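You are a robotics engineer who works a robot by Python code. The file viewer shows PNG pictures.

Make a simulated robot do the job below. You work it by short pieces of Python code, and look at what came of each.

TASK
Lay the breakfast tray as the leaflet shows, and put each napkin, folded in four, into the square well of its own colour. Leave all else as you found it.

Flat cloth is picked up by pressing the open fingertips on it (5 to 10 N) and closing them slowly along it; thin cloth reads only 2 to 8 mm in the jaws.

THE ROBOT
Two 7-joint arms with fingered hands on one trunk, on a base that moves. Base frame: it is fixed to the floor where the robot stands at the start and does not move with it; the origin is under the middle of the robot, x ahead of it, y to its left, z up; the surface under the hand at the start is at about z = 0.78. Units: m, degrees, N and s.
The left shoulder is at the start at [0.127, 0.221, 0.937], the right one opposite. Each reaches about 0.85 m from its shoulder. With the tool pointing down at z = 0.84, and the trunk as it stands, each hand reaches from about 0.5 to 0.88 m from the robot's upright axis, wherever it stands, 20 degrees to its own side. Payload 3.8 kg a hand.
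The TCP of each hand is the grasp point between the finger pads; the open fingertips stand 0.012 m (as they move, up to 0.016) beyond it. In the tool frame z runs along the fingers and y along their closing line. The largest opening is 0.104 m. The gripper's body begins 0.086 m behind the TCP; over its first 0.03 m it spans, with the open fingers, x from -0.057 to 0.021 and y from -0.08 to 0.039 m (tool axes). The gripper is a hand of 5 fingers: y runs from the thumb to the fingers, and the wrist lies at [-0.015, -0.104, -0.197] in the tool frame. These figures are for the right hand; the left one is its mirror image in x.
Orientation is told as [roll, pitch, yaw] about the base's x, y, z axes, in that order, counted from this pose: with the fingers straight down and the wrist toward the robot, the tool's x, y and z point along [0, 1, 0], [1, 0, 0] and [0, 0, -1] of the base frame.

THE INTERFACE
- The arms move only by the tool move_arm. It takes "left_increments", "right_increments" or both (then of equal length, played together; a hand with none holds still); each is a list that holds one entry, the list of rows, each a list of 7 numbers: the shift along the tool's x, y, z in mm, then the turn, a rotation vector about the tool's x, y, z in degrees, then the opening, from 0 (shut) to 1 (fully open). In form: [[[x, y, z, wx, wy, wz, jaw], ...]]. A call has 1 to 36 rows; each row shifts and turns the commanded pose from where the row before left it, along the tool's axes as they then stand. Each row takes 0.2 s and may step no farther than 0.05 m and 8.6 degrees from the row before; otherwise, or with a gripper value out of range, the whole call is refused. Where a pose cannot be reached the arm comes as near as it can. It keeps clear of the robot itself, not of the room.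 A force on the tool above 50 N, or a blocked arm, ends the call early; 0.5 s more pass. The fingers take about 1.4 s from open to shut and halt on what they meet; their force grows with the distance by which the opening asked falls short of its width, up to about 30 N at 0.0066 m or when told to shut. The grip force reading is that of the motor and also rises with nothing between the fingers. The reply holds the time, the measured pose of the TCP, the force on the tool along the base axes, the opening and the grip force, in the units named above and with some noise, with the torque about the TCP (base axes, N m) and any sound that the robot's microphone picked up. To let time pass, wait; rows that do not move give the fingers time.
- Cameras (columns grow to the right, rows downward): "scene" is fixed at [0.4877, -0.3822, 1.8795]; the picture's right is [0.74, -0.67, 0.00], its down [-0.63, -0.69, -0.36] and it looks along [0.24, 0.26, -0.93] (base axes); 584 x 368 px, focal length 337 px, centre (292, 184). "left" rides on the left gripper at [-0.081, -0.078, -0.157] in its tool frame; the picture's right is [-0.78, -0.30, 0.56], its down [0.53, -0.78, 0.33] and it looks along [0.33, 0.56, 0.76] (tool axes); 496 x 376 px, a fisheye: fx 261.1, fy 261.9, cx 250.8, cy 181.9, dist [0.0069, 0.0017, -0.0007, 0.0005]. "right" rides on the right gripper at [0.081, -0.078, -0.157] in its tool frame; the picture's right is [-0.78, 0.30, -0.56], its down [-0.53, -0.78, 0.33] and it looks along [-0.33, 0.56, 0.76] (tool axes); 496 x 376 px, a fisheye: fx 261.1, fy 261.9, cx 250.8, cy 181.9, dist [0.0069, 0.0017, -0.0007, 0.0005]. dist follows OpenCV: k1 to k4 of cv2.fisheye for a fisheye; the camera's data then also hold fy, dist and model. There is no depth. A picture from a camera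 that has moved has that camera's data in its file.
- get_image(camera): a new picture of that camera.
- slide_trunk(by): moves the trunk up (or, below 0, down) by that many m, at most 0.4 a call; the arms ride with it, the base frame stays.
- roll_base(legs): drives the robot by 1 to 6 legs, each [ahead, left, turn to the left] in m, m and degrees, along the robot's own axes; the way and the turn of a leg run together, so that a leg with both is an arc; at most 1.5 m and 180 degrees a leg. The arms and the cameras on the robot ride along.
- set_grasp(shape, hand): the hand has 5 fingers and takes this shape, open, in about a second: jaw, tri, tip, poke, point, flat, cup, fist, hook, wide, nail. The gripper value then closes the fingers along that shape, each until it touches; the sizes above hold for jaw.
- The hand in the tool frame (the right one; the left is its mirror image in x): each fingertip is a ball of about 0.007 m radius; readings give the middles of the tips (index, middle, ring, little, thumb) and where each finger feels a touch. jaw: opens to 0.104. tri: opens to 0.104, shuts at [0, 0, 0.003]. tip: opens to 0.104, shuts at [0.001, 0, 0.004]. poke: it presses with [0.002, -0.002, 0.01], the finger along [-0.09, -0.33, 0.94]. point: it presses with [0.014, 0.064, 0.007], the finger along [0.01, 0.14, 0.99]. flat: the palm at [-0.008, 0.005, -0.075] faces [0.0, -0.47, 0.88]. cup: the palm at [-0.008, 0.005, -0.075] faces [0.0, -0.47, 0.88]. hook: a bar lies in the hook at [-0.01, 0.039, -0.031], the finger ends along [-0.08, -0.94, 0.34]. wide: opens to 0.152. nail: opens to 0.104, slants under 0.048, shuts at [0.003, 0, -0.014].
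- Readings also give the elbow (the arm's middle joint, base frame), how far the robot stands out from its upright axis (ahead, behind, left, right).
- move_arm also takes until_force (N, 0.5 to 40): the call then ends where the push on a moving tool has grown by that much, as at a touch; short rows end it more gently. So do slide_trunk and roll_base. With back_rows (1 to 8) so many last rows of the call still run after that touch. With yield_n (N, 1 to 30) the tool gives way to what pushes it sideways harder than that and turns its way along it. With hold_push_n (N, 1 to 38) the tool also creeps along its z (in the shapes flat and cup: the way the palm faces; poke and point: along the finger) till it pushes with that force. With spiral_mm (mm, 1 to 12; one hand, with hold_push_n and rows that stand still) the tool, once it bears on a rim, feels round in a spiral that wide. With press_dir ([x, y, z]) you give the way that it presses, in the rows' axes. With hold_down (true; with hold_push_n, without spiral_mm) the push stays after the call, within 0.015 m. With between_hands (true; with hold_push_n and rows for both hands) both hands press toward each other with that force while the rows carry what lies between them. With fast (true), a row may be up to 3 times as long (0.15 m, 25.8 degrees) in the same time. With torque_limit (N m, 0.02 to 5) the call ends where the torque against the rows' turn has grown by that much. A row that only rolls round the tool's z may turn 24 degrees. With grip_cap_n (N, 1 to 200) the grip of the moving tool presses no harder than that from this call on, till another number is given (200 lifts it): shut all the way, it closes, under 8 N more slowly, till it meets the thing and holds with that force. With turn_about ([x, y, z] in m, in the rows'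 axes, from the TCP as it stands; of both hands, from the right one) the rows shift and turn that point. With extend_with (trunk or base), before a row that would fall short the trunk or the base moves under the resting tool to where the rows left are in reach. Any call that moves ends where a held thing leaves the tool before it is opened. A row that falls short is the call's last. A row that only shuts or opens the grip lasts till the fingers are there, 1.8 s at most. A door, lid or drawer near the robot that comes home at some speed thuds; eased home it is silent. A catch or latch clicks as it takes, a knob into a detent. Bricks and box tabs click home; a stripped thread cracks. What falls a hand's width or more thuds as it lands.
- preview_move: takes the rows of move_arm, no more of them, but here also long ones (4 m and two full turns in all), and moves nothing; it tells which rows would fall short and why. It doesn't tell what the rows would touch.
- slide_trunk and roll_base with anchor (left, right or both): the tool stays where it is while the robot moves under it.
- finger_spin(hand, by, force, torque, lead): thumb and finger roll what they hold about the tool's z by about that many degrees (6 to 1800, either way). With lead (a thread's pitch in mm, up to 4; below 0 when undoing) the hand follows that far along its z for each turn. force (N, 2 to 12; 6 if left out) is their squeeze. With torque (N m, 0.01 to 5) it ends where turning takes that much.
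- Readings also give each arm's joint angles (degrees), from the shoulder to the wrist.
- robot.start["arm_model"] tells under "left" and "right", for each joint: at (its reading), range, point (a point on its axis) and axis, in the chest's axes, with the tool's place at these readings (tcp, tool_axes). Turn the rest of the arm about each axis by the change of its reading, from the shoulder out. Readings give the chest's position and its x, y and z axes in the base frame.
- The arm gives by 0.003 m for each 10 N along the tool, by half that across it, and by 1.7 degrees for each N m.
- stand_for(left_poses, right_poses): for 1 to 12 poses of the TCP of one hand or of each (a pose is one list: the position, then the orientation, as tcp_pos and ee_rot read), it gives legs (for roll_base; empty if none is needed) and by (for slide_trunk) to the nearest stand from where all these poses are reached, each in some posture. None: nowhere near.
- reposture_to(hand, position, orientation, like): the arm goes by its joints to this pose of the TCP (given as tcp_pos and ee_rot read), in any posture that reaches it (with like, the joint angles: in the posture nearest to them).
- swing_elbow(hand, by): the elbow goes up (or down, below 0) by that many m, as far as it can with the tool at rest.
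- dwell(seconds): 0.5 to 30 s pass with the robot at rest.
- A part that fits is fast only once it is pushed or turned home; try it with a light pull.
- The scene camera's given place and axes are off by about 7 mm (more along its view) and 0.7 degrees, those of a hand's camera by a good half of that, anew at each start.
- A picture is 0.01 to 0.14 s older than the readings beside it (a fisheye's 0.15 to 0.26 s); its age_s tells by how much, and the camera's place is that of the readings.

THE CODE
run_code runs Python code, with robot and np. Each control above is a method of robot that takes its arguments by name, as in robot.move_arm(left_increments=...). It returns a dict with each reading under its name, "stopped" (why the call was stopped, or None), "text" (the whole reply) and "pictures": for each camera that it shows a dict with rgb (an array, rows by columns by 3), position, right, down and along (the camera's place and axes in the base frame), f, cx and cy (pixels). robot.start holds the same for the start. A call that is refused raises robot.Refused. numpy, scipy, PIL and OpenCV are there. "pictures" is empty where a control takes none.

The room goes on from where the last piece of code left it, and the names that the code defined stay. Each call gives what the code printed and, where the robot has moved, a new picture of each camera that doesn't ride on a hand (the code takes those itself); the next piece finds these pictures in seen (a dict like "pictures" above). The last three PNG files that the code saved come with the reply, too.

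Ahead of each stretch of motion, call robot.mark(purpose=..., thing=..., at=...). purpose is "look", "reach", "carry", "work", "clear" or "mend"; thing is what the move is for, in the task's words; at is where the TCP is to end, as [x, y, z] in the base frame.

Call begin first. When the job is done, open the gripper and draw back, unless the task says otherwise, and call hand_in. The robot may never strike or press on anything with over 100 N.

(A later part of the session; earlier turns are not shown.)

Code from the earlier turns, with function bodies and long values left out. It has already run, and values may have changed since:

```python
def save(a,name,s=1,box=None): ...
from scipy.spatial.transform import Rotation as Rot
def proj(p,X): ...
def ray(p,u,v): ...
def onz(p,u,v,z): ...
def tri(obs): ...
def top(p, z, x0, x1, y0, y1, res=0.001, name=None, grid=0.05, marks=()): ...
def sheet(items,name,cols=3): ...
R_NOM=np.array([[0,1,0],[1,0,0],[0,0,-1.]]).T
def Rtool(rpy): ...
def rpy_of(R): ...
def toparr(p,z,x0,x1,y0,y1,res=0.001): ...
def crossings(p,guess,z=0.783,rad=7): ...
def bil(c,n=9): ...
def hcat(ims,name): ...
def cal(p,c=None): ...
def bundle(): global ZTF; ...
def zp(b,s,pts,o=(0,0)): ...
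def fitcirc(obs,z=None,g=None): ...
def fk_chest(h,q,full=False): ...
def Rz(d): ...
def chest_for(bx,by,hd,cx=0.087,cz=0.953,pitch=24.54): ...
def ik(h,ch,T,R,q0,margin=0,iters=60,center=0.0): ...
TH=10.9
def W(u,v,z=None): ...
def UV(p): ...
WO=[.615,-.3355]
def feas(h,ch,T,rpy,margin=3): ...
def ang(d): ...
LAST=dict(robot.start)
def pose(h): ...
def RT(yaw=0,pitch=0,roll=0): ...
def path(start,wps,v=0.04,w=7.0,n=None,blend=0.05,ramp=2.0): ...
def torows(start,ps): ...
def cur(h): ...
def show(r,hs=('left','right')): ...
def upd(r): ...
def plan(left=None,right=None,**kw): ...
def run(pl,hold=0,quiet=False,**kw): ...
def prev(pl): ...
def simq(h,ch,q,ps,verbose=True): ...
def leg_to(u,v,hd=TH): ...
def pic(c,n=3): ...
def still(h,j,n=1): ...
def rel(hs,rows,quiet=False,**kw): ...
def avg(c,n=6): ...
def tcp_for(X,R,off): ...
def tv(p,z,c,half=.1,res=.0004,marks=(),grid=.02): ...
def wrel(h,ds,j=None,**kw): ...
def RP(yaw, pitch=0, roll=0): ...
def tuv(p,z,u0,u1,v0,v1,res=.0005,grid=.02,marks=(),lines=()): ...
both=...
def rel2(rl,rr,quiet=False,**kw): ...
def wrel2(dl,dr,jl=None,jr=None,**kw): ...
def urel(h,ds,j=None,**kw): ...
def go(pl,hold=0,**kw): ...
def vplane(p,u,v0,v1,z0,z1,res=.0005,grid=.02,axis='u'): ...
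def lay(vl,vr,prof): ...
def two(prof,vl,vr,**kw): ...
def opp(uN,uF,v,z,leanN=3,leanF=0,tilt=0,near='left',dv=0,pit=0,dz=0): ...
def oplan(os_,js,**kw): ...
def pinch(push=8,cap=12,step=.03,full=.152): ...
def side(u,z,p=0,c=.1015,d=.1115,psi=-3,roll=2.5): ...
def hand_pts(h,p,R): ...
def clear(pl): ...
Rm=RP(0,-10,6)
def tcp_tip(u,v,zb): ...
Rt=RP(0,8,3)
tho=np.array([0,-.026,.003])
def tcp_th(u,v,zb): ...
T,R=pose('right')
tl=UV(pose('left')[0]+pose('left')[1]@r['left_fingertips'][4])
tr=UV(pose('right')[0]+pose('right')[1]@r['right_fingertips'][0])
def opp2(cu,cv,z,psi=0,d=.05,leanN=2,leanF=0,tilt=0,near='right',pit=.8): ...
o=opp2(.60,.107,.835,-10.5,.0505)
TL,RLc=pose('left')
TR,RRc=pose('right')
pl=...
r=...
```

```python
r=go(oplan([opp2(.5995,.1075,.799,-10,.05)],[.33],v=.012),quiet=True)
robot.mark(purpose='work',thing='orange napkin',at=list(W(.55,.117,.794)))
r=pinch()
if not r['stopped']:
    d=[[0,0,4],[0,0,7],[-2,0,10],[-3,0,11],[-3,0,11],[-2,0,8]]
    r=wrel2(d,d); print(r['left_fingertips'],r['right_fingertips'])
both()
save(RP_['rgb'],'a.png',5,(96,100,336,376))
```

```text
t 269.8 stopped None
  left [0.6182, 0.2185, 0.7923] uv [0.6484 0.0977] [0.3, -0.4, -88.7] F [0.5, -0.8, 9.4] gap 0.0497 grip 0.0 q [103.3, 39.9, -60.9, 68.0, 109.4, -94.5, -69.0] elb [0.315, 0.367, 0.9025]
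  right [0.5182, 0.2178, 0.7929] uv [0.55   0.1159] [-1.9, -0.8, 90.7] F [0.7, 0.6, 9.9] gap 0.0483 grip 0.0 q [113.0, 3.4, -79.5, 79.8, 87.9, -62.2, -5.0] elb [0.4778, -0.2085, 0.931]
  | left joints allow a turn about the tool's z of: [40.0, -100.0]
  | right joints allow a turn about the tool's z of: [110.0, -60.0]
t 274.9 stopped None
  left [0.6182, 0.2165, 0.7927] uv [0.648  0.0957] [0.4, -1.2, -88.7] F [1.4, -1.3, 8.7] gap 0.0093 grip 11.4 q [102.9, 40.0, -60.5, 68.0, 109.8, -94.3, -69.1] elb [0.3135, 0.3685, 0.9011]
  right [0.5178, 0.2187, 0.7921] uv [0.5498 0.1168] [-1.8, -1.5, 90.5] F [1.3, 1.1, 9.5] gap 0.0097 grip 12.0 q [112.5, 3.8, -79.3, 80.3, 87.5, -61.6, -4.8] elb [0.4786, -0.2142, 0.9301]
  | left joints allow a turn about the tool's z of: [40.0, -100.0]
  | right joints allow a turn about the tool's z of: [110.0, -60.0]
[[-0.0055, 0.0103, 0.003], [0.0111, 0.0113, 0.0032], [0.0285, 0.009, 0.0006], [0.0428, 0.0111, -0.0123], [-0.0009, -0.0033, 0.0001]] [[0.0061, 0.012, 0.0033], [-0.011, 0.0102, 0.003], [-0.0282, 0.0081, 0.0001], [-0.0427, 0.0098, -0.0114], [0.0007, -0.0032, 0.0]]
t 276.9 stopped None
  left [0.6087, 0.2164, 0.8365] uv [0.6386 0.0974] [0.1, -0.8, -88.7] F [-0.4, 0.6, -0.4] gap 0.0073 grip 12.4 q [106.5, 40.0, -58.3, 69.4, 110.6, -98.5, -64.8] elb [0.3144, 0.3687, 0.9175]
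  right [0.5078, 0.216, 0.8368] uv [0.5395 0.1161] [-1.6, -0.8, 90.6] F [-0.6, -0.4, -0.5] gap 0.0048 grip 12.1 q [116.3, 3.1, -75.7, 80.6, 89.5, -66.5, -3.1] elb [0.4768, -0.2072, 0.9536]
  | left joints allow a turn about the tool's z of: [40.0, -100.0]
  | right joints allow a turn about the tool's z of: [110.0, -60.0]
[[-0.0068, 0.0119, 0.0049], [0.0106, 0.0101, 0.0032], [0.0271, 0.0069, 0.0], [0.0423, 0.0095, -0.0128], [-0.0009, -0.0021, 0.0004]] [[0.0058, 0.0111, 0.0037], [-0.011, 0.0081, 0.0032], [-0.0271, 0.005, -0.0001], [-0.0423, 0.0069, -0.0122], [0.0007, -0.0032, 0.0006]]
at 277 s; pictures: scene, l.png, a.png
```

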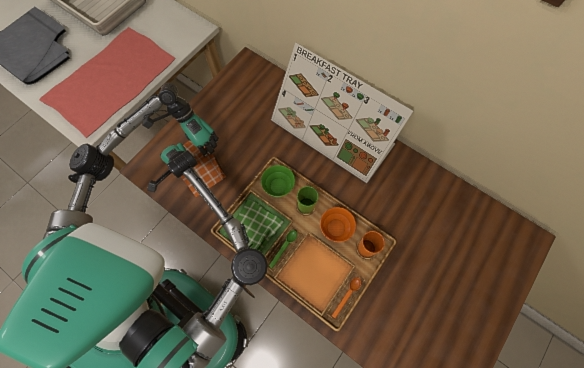

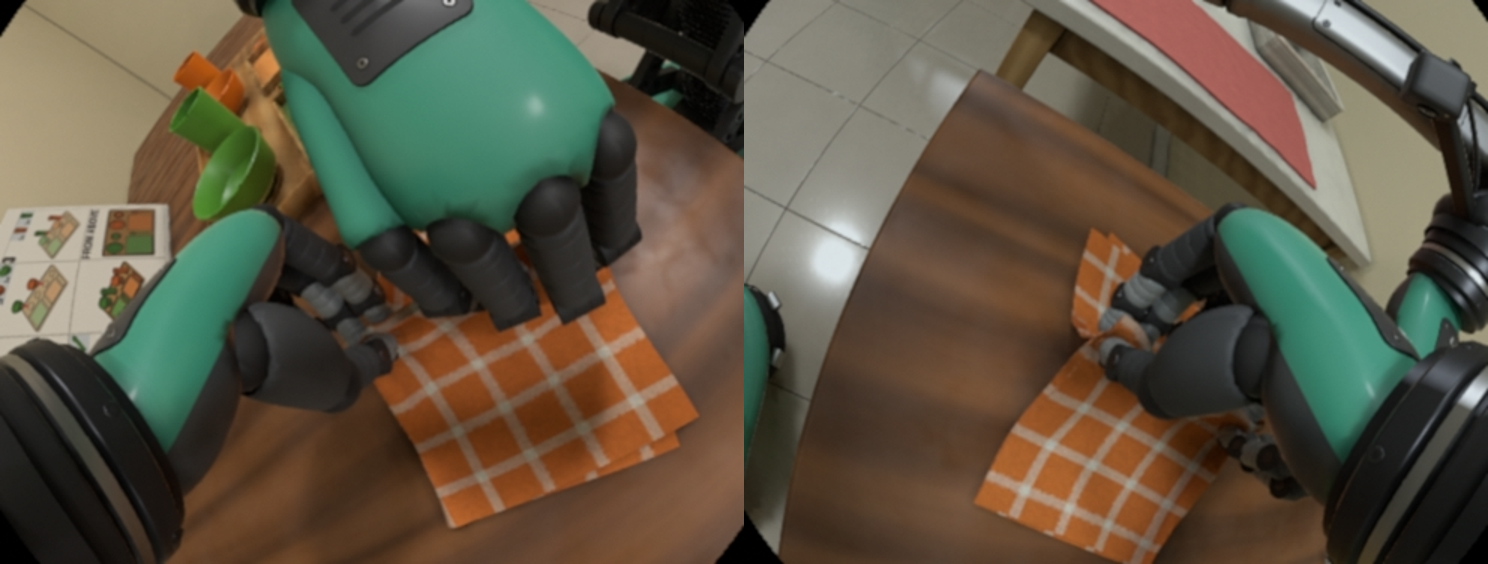

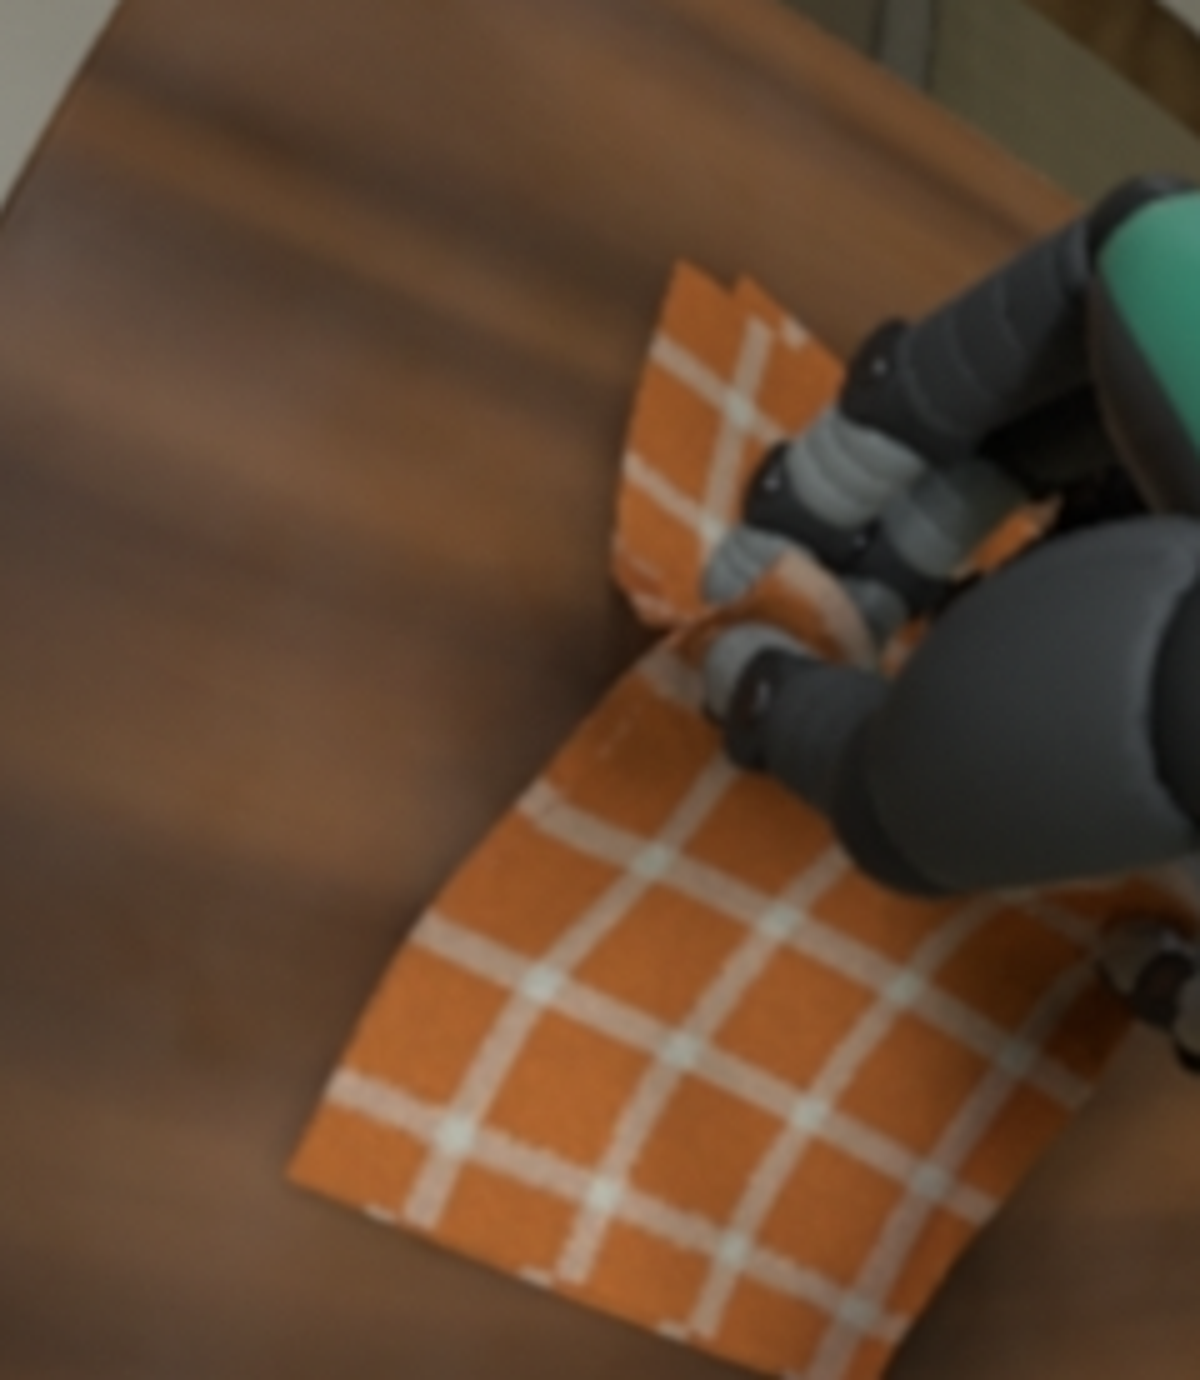

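```python
robot.mark(purpose='carry',thing='orange napkin',at=list(W(.49,-.49,.81)))
pl=oplan([opp2(.575,.10,.925,-7,.0502,5,3),opp2(.54,-.025,.965,0,.0502,9,7)],[0,0],v=.018,blend=.04)
r=go(pl,hold=1)
print(r['left_fingertips'],r['right_fingertips'])
both('a.png')
if min(r['left_finger_gap'],r['right_finger_gap'])>.002 and not r['stopped']:
    bx=UV(LAST['robot x, y, heading'])
    r=upd(robot.roll_base(legs=[leg_to(bx[0],bx[1]-.305,LAST['robot x, y, heading'][2])])); show(r); print(UV(r['robot x, y, heading']),r['robot x, y, heading'])
    both()
    tuv(RP_,.803,.42,.68,-.58,-.28,res=.0004,marks=[UV(WO)]).save('b.png')
```

```text
t 280.2 stopped None
  left [0.5843, 0.0891, 0.965] uv [ 0.5906 -0.023 ] [6.6, -1.0, -79.6] F [-0.8, 0.3, -0.3] gap 0.0073 grip 11.8 q [119.4, 33.7, -57.3, 84.1, 108.5, -90.8, -34.6] elb [0.3379, 0.349, 0.9707]
  right [0.4845, 0.0682, 0.9665] uv [ 0.4887 -0.0246] [-8.7, -0.9, 101.0] F [-0.2, 0.7, -0.2] gap 0.0048 grip 11.8 q [123.2, 24.5, -60.5, 100.8, 103.5, -81.7, -11.3] elb [0.4773, -0.3186, 0.9898]
  | left joints allow a turn about the tool's z of: [60.0, -90.0]
  | right joints allow a turn about the tool's z of: [170.0, -90.0]
[[-0.0068, 0.0119, 0.0049], [0.01, 0.0082, 0.003], [0.0271, 0.0069, 0.0], [0.0423, 0.0095, -0.0128], [-0.0009, -0.0021, 0.0004]] [[0.0058, 0.0111, 0.0037], [-0.011, 0.0081, 0.0032], [-0.0271, 0.005, -0.0001], [-0.0423, 0.0069, -0.0122], [0.0007, -0.0032, 0.0006]]
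t 284.3 stopped None
  left [0.6434, -0.2105, 0.9646] uv [ 0.592  -0.3284] [6.9, -0.7, -79.4] F [-0.4, -0.1, 0.6] gap 0.0073 grip 11.8 q [119.5, 33.7, -57.3, 84.1, 108.2, -90.9, -34.7] elb [0.3934, 0.049, 0.9707]
  right [0.5437, -0.2304, 0.9642] uv [ 0.4903 -0.3291] [-9.2, -0.9, 101.3] F [1.2, 0.1, 0.1] gap 0.0048 grip 11.5 q [123.2, 24.6, -60.5, 101.0, 103.3, -81.5, -11.3] elb [0.5352, -0.623, 0.9884]
[ 0.01523684 -0.38624966] [0.088, -0.3764, 10.6]
at 286 s; pictures: scene, a.png, l.png, b.png
```

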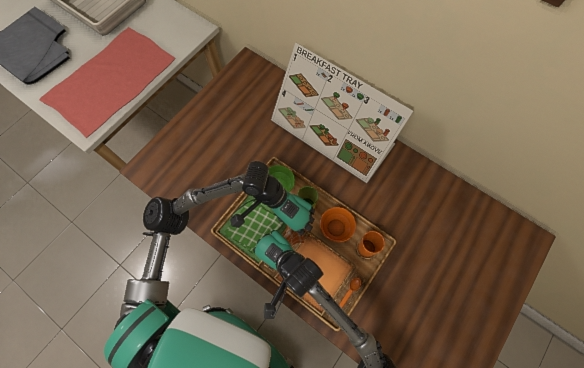

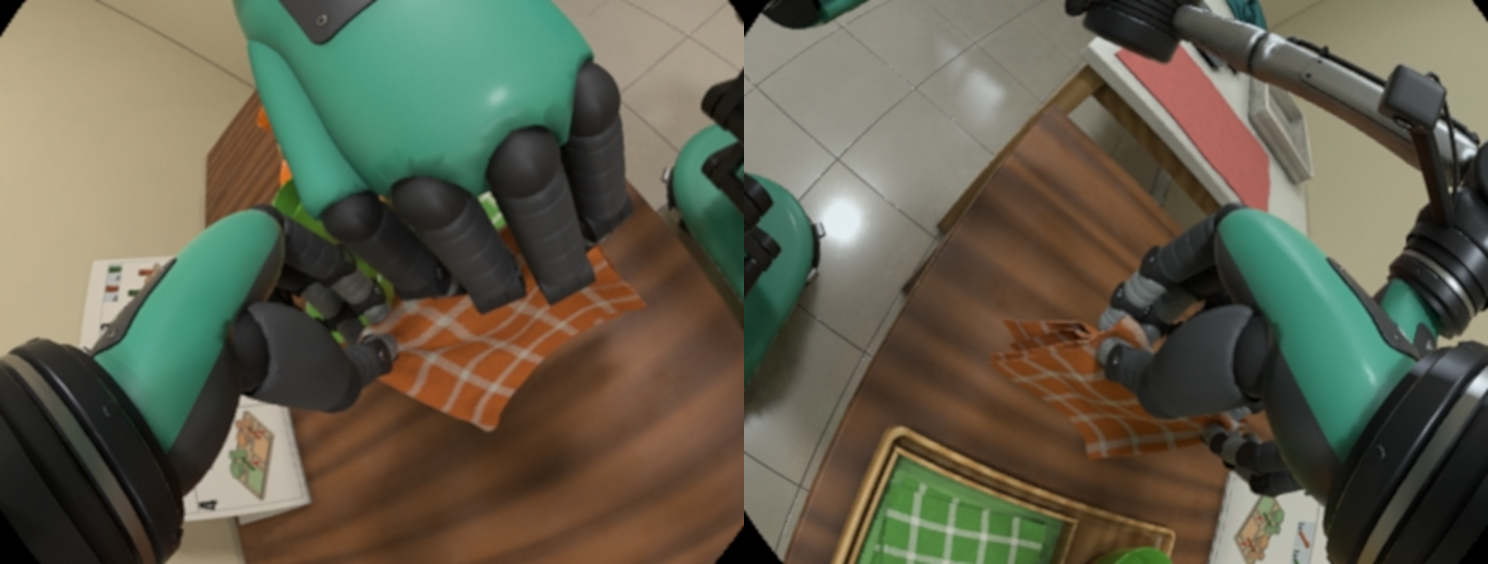

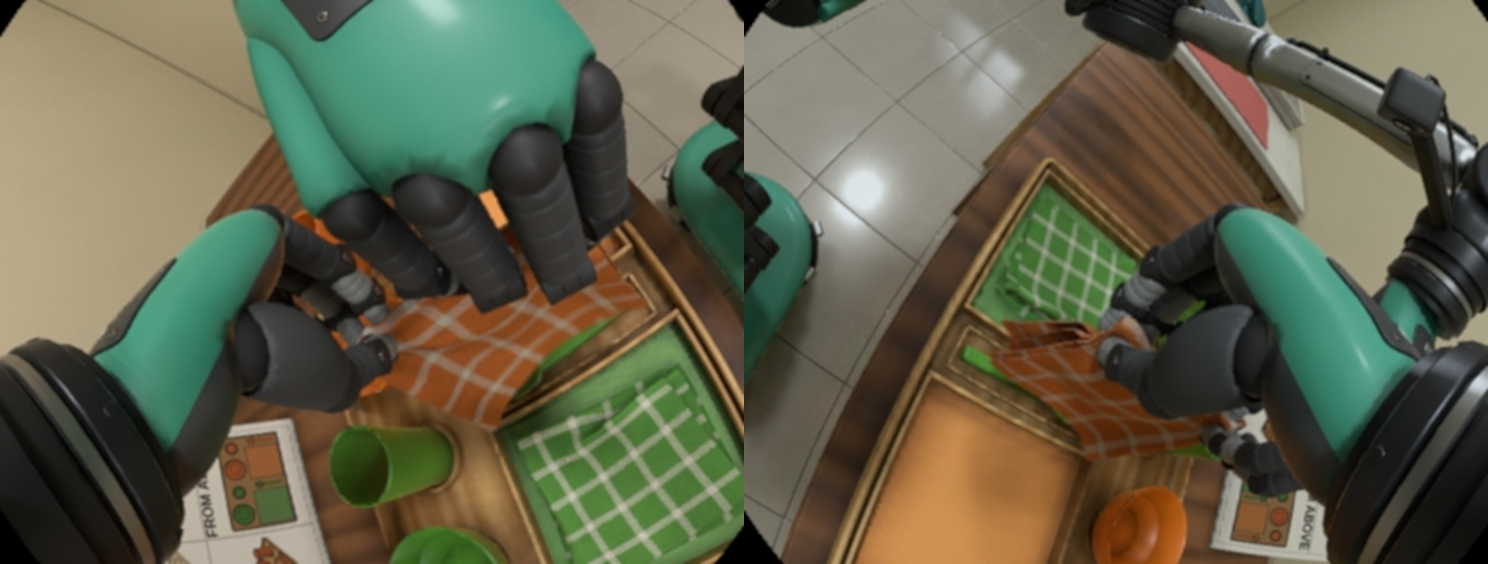

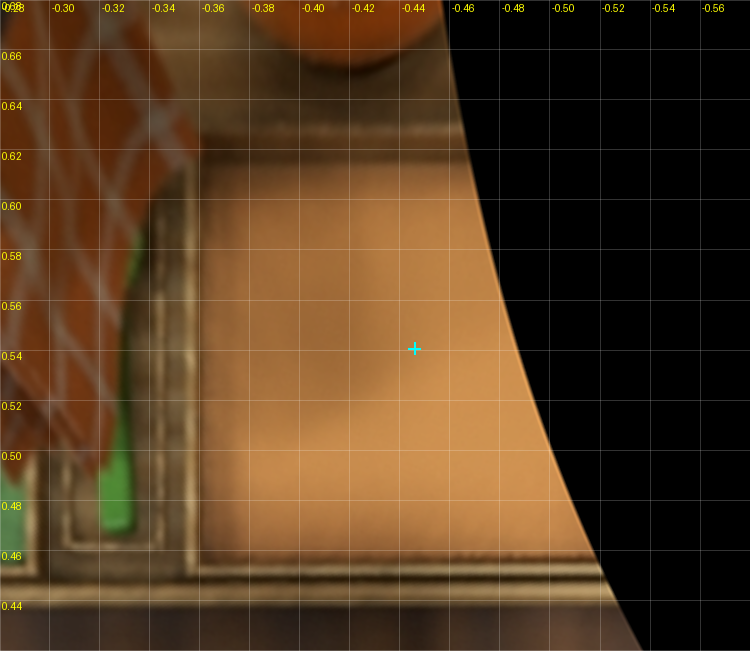

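```python
prof=[(-.333,.922,0),(-.404,.873,-3),(-.476,.825,-6),(-.490,.813,-6)]
pl=oplan([opp2(.541,v,z,0,.0502,9,7,tilt=t) for v,z,t in prof],[0]*4,v=.012,blend=.015)
r=go(pl,hold=1)
both()
hcat([tuv(p,.792,.43,.66,-.565,-.325,res=.0003,marks=[UV(WO),UV(pose('left')[0]),UV(pose('right')[0])]) for p in(LP,RP_)],'a.png')
```

```text
t 290.7 stopped None
  left [0.674, -0.3702, 0.8135] uv [ 0.5918 -0.491 ] [7.1, 5.0, -79.5] F [-0.8, 0.5, -0.5] gap 0.0073 grip 12.2 q [111.4, 14.2, -71.5, 82.2, 91.3, -75.1, -26.0] elb [0.4469, -0.0429, 0.9283]
  right [0.5734, -0.3882, 0.815] uv [ 0.4896 -0.4896] [-8.9, -6.7, 101.0] F [0.2, 0.4, 0.4] gap 0.0049 grip 11.9 q [93.5, 64.2, -54.8, 124.6, 108.3, -66.9, -35.8] elb [0.4404, -0.7947, 0.8952]
  | left joints allow a turn about the tool's z of: [70.0, -90.0]
  | right joints allow a turn about the tool's z of: [50.0, -90.0]
at 291 s; pictures: scene, l.png, a.png
```

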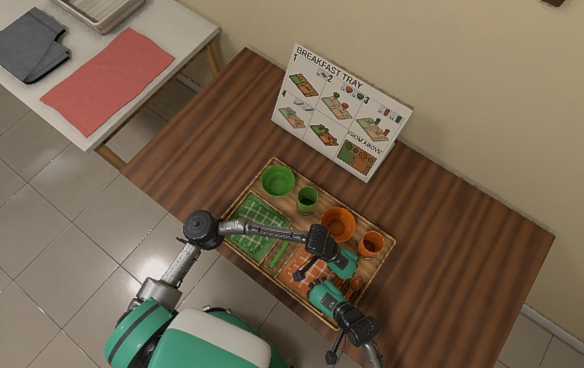

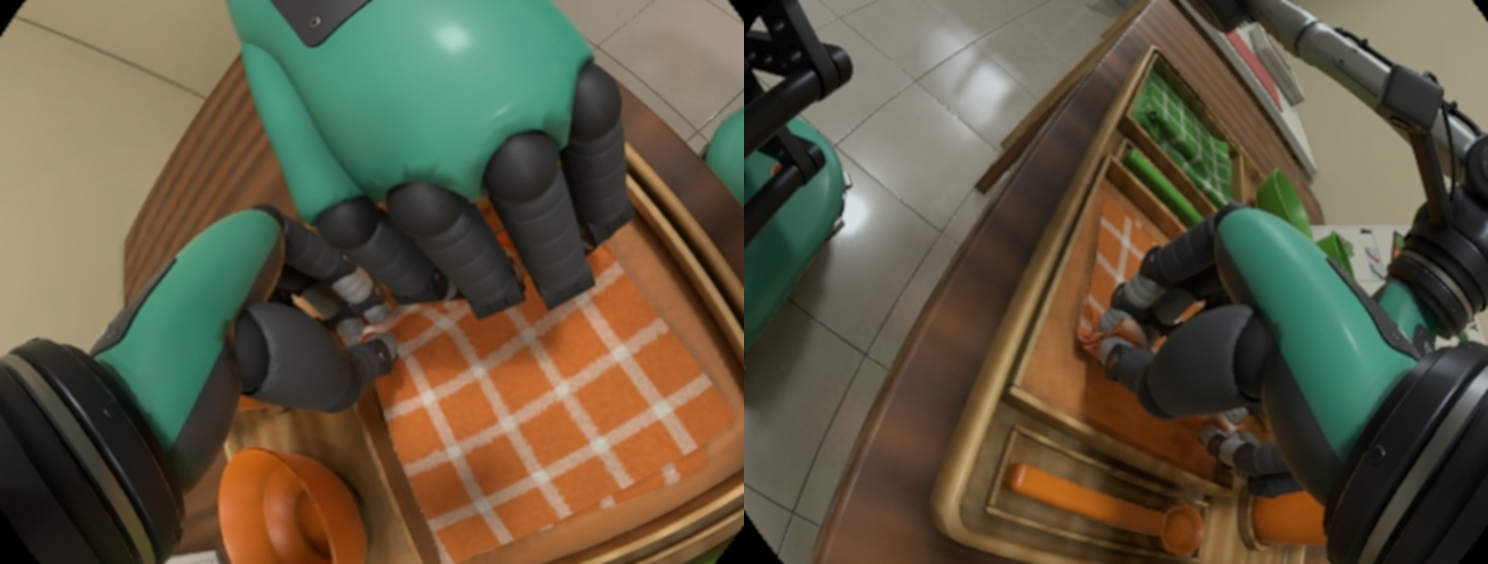

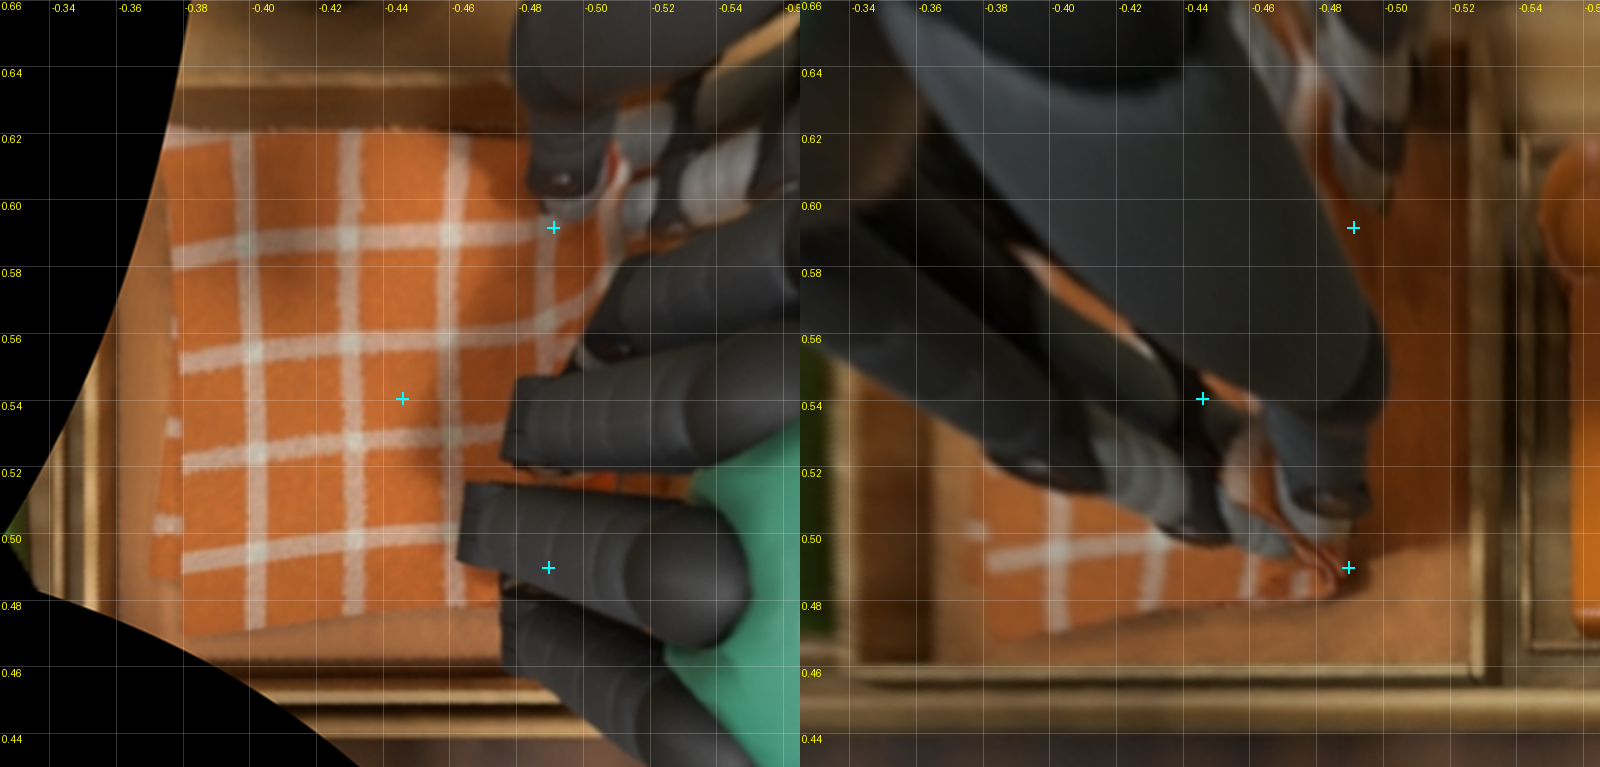

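```python
robot.mark(purpose='clear',thing='orange napkin',at=list(W(.487,-.52,.89)))
Rl=pose('left')[1];Rr=pose('right')[1]
steps=[([-2.5,-2,-5],0),([-1,-1,-1],.09),([0,-2,0],.135),([0,-3,2],.17),([0,-4,3],.19),([0,-7,3],.19),([0,-8,2],.19),([0,-7,3],.2),([0,-3,12],.22),([0,0,20],.22),([0,0,20],.22),([0,0,14],.22)]
r=rel2([[*(Rl.T@Rz(TH)@np.array(d,float)),0,0,0,j] for d,j in steps],[[*(Rr.T@Rz(TH)@np.array(d,float)),0,0,0,j] for d,j in steps])
both()
S7=pic('scene',3)
hcat([tuv(p,.792,.43,.66,-.565,-.325,res=.0003,marks=[UV(WO)]) for p in(LP,RP_)],'a.png')
save(RP_['rgb'],'b.png',5,(120,40,360,330))
```

```text
t 293.5 stopped None
  left [0.6766, -0.4074, 0.8857] uv [ 0.5874 -0.528 ] [7.1, 5.0, -79.5] F [0.7, 0.2, -0.4] gap 0.0318 grip 0.1 q [119.5, 5.1, -68.7, 71.4, 94.6, -80.1, -25.2] elb [0.4585, -0.0882, 0.9696]
  right [0.577, -0.4281, 0.8878] uv [ 0.4856 -0.5295] [-8.9, -6.6, 101.1] F [0.3, -0.5, 0.1] gap 0.0328 grip 0.2 q [100.2, 66.6, -48.7, 120.1, 118.2, -76.4, -36.7] elb [0.4324, -0.8035, 0.921]
  | left joints allow a turn about the tool's z of: [40.0, -90.0]
  | right joints allow a turn about the tool's z of: [190.0, -90.0]
at 294 s; pictures: scene, l.png, a.png, b.png
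```

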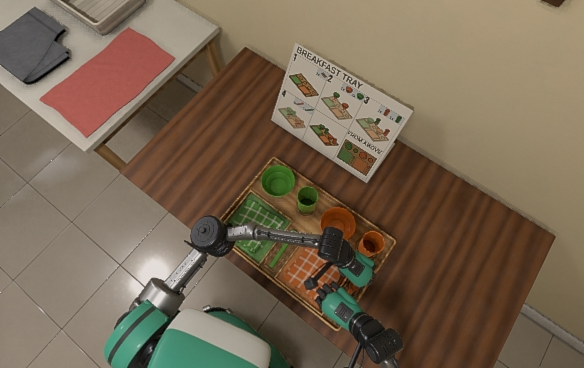

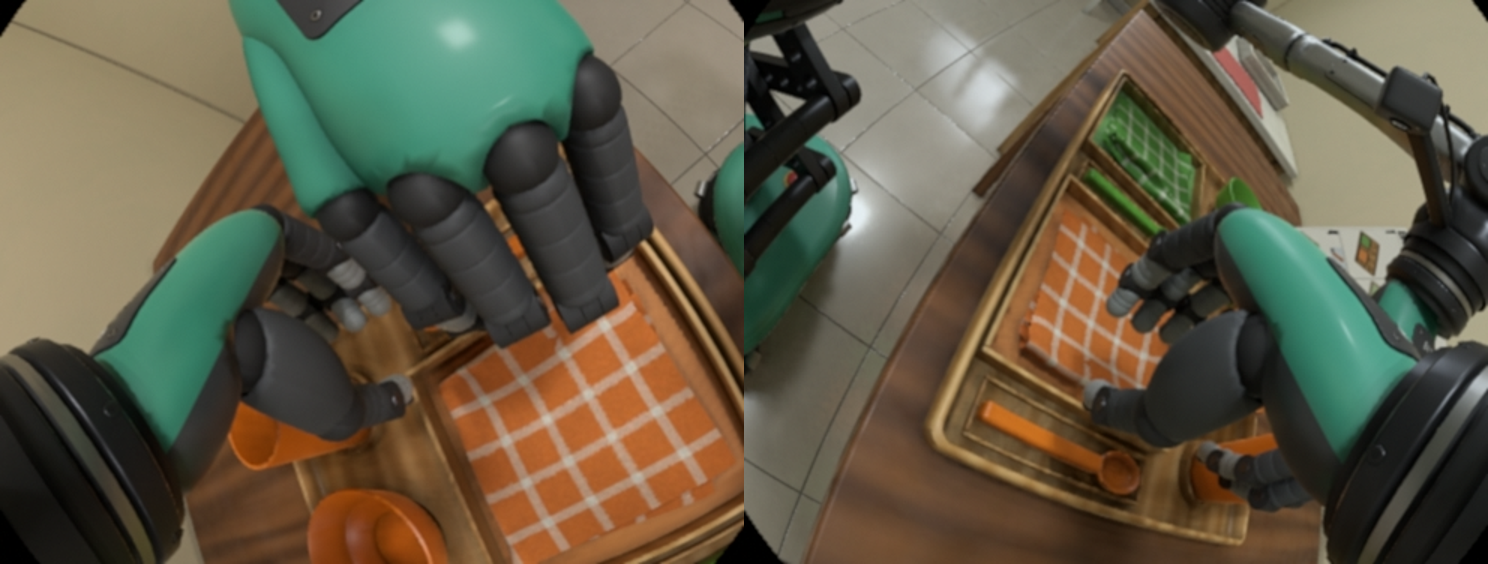

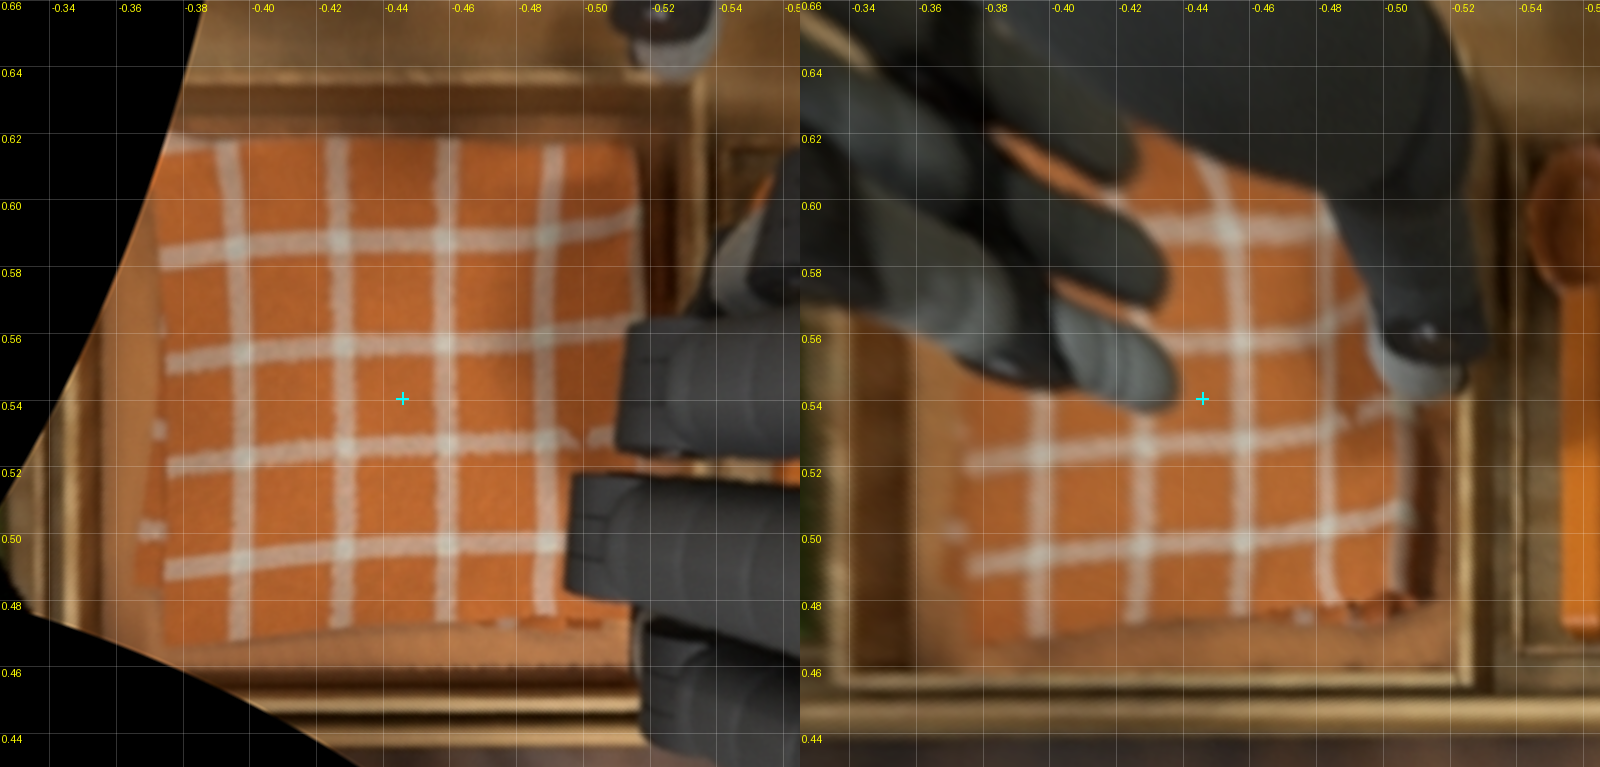

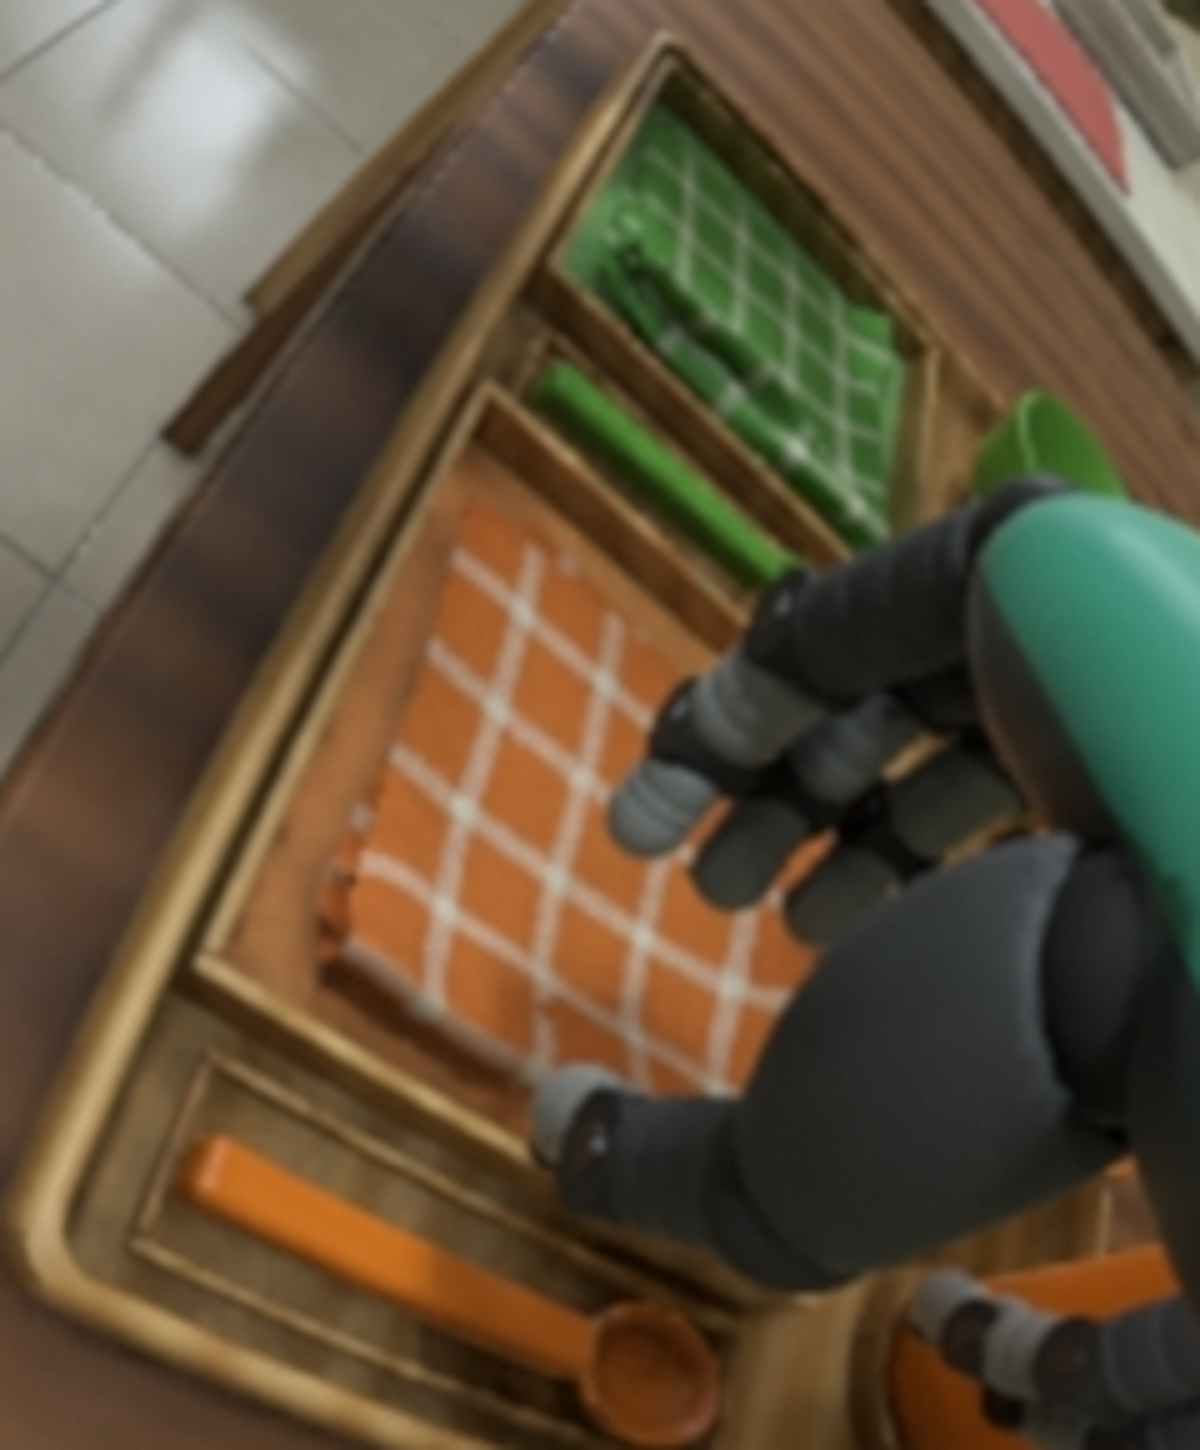

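```python
robot.mark(purpose='clear',thing='tray',at=list(W(.50,-.06,.96)))
TL,_=pose('left');TR,_=pose('right')
pl=plan(left=[(TL+[0,0,.06],None,.3),(W(.56,-.36,.96),RP(-85),.4),(W(.52,-.07,.96),RP(-60),.4)],right=[(TR+[0,0,.05],None,.3),(W(.47,-.62,.96),RP(80),.6),(W(.49,-.76,.97),RP(55),.68)],v=.036,blend=.04)
print(np.round(clear(pl),3))
r=go(pl,hold=1)
both(n=4)
S8=pic('scene',8)
tuv(S8,.795,.42,.80,-.62,-.07,res=.0004,grid=None).save('a.png')
save(LP['rgb'],'b.png',5,(230,20,470,260))
```

```text
[0.025 0.026 0.024 0.015 0.038 0.079 0.12  0.167 0.216 0.268 0.32  0.374
 0.428 0.483 0.537 0.577 0.59 ]
t 297.5 stopped None
  left [0.5228, 0.0289, 0.9632] uv [ 0.5188 -0.0705] [-0.1, 0.1, -49.0] F [0.2, -0.6, -0.4] gap 0.0608 grip 0.0 q [108.9, 74.2, -43.4, 97.9, 115.2, -98.6, -25.9] elb [0.2152, 0.1499, 0.9463]
  right [0.6258, -0.6533, 0.9668] uv [ 0.491  -0.7598] [0.1, -0.4, 66.0] F [-0.6, 0.4, 0.6] gap 0.1008 grip 0.0 q [109.9, 82.9, -44.5, 98.0, 118.5, -98.7, -28.4] elb [0.3628, -0.8454, 0.9494]
  | left joints allow a turn about the tool's z of: [40.0, -90.0]
  | right joints allow a turn about the tool's z of: [90.0, -40.0]
at 298 s; pictures: scene, l.png, a.png, b.png
```

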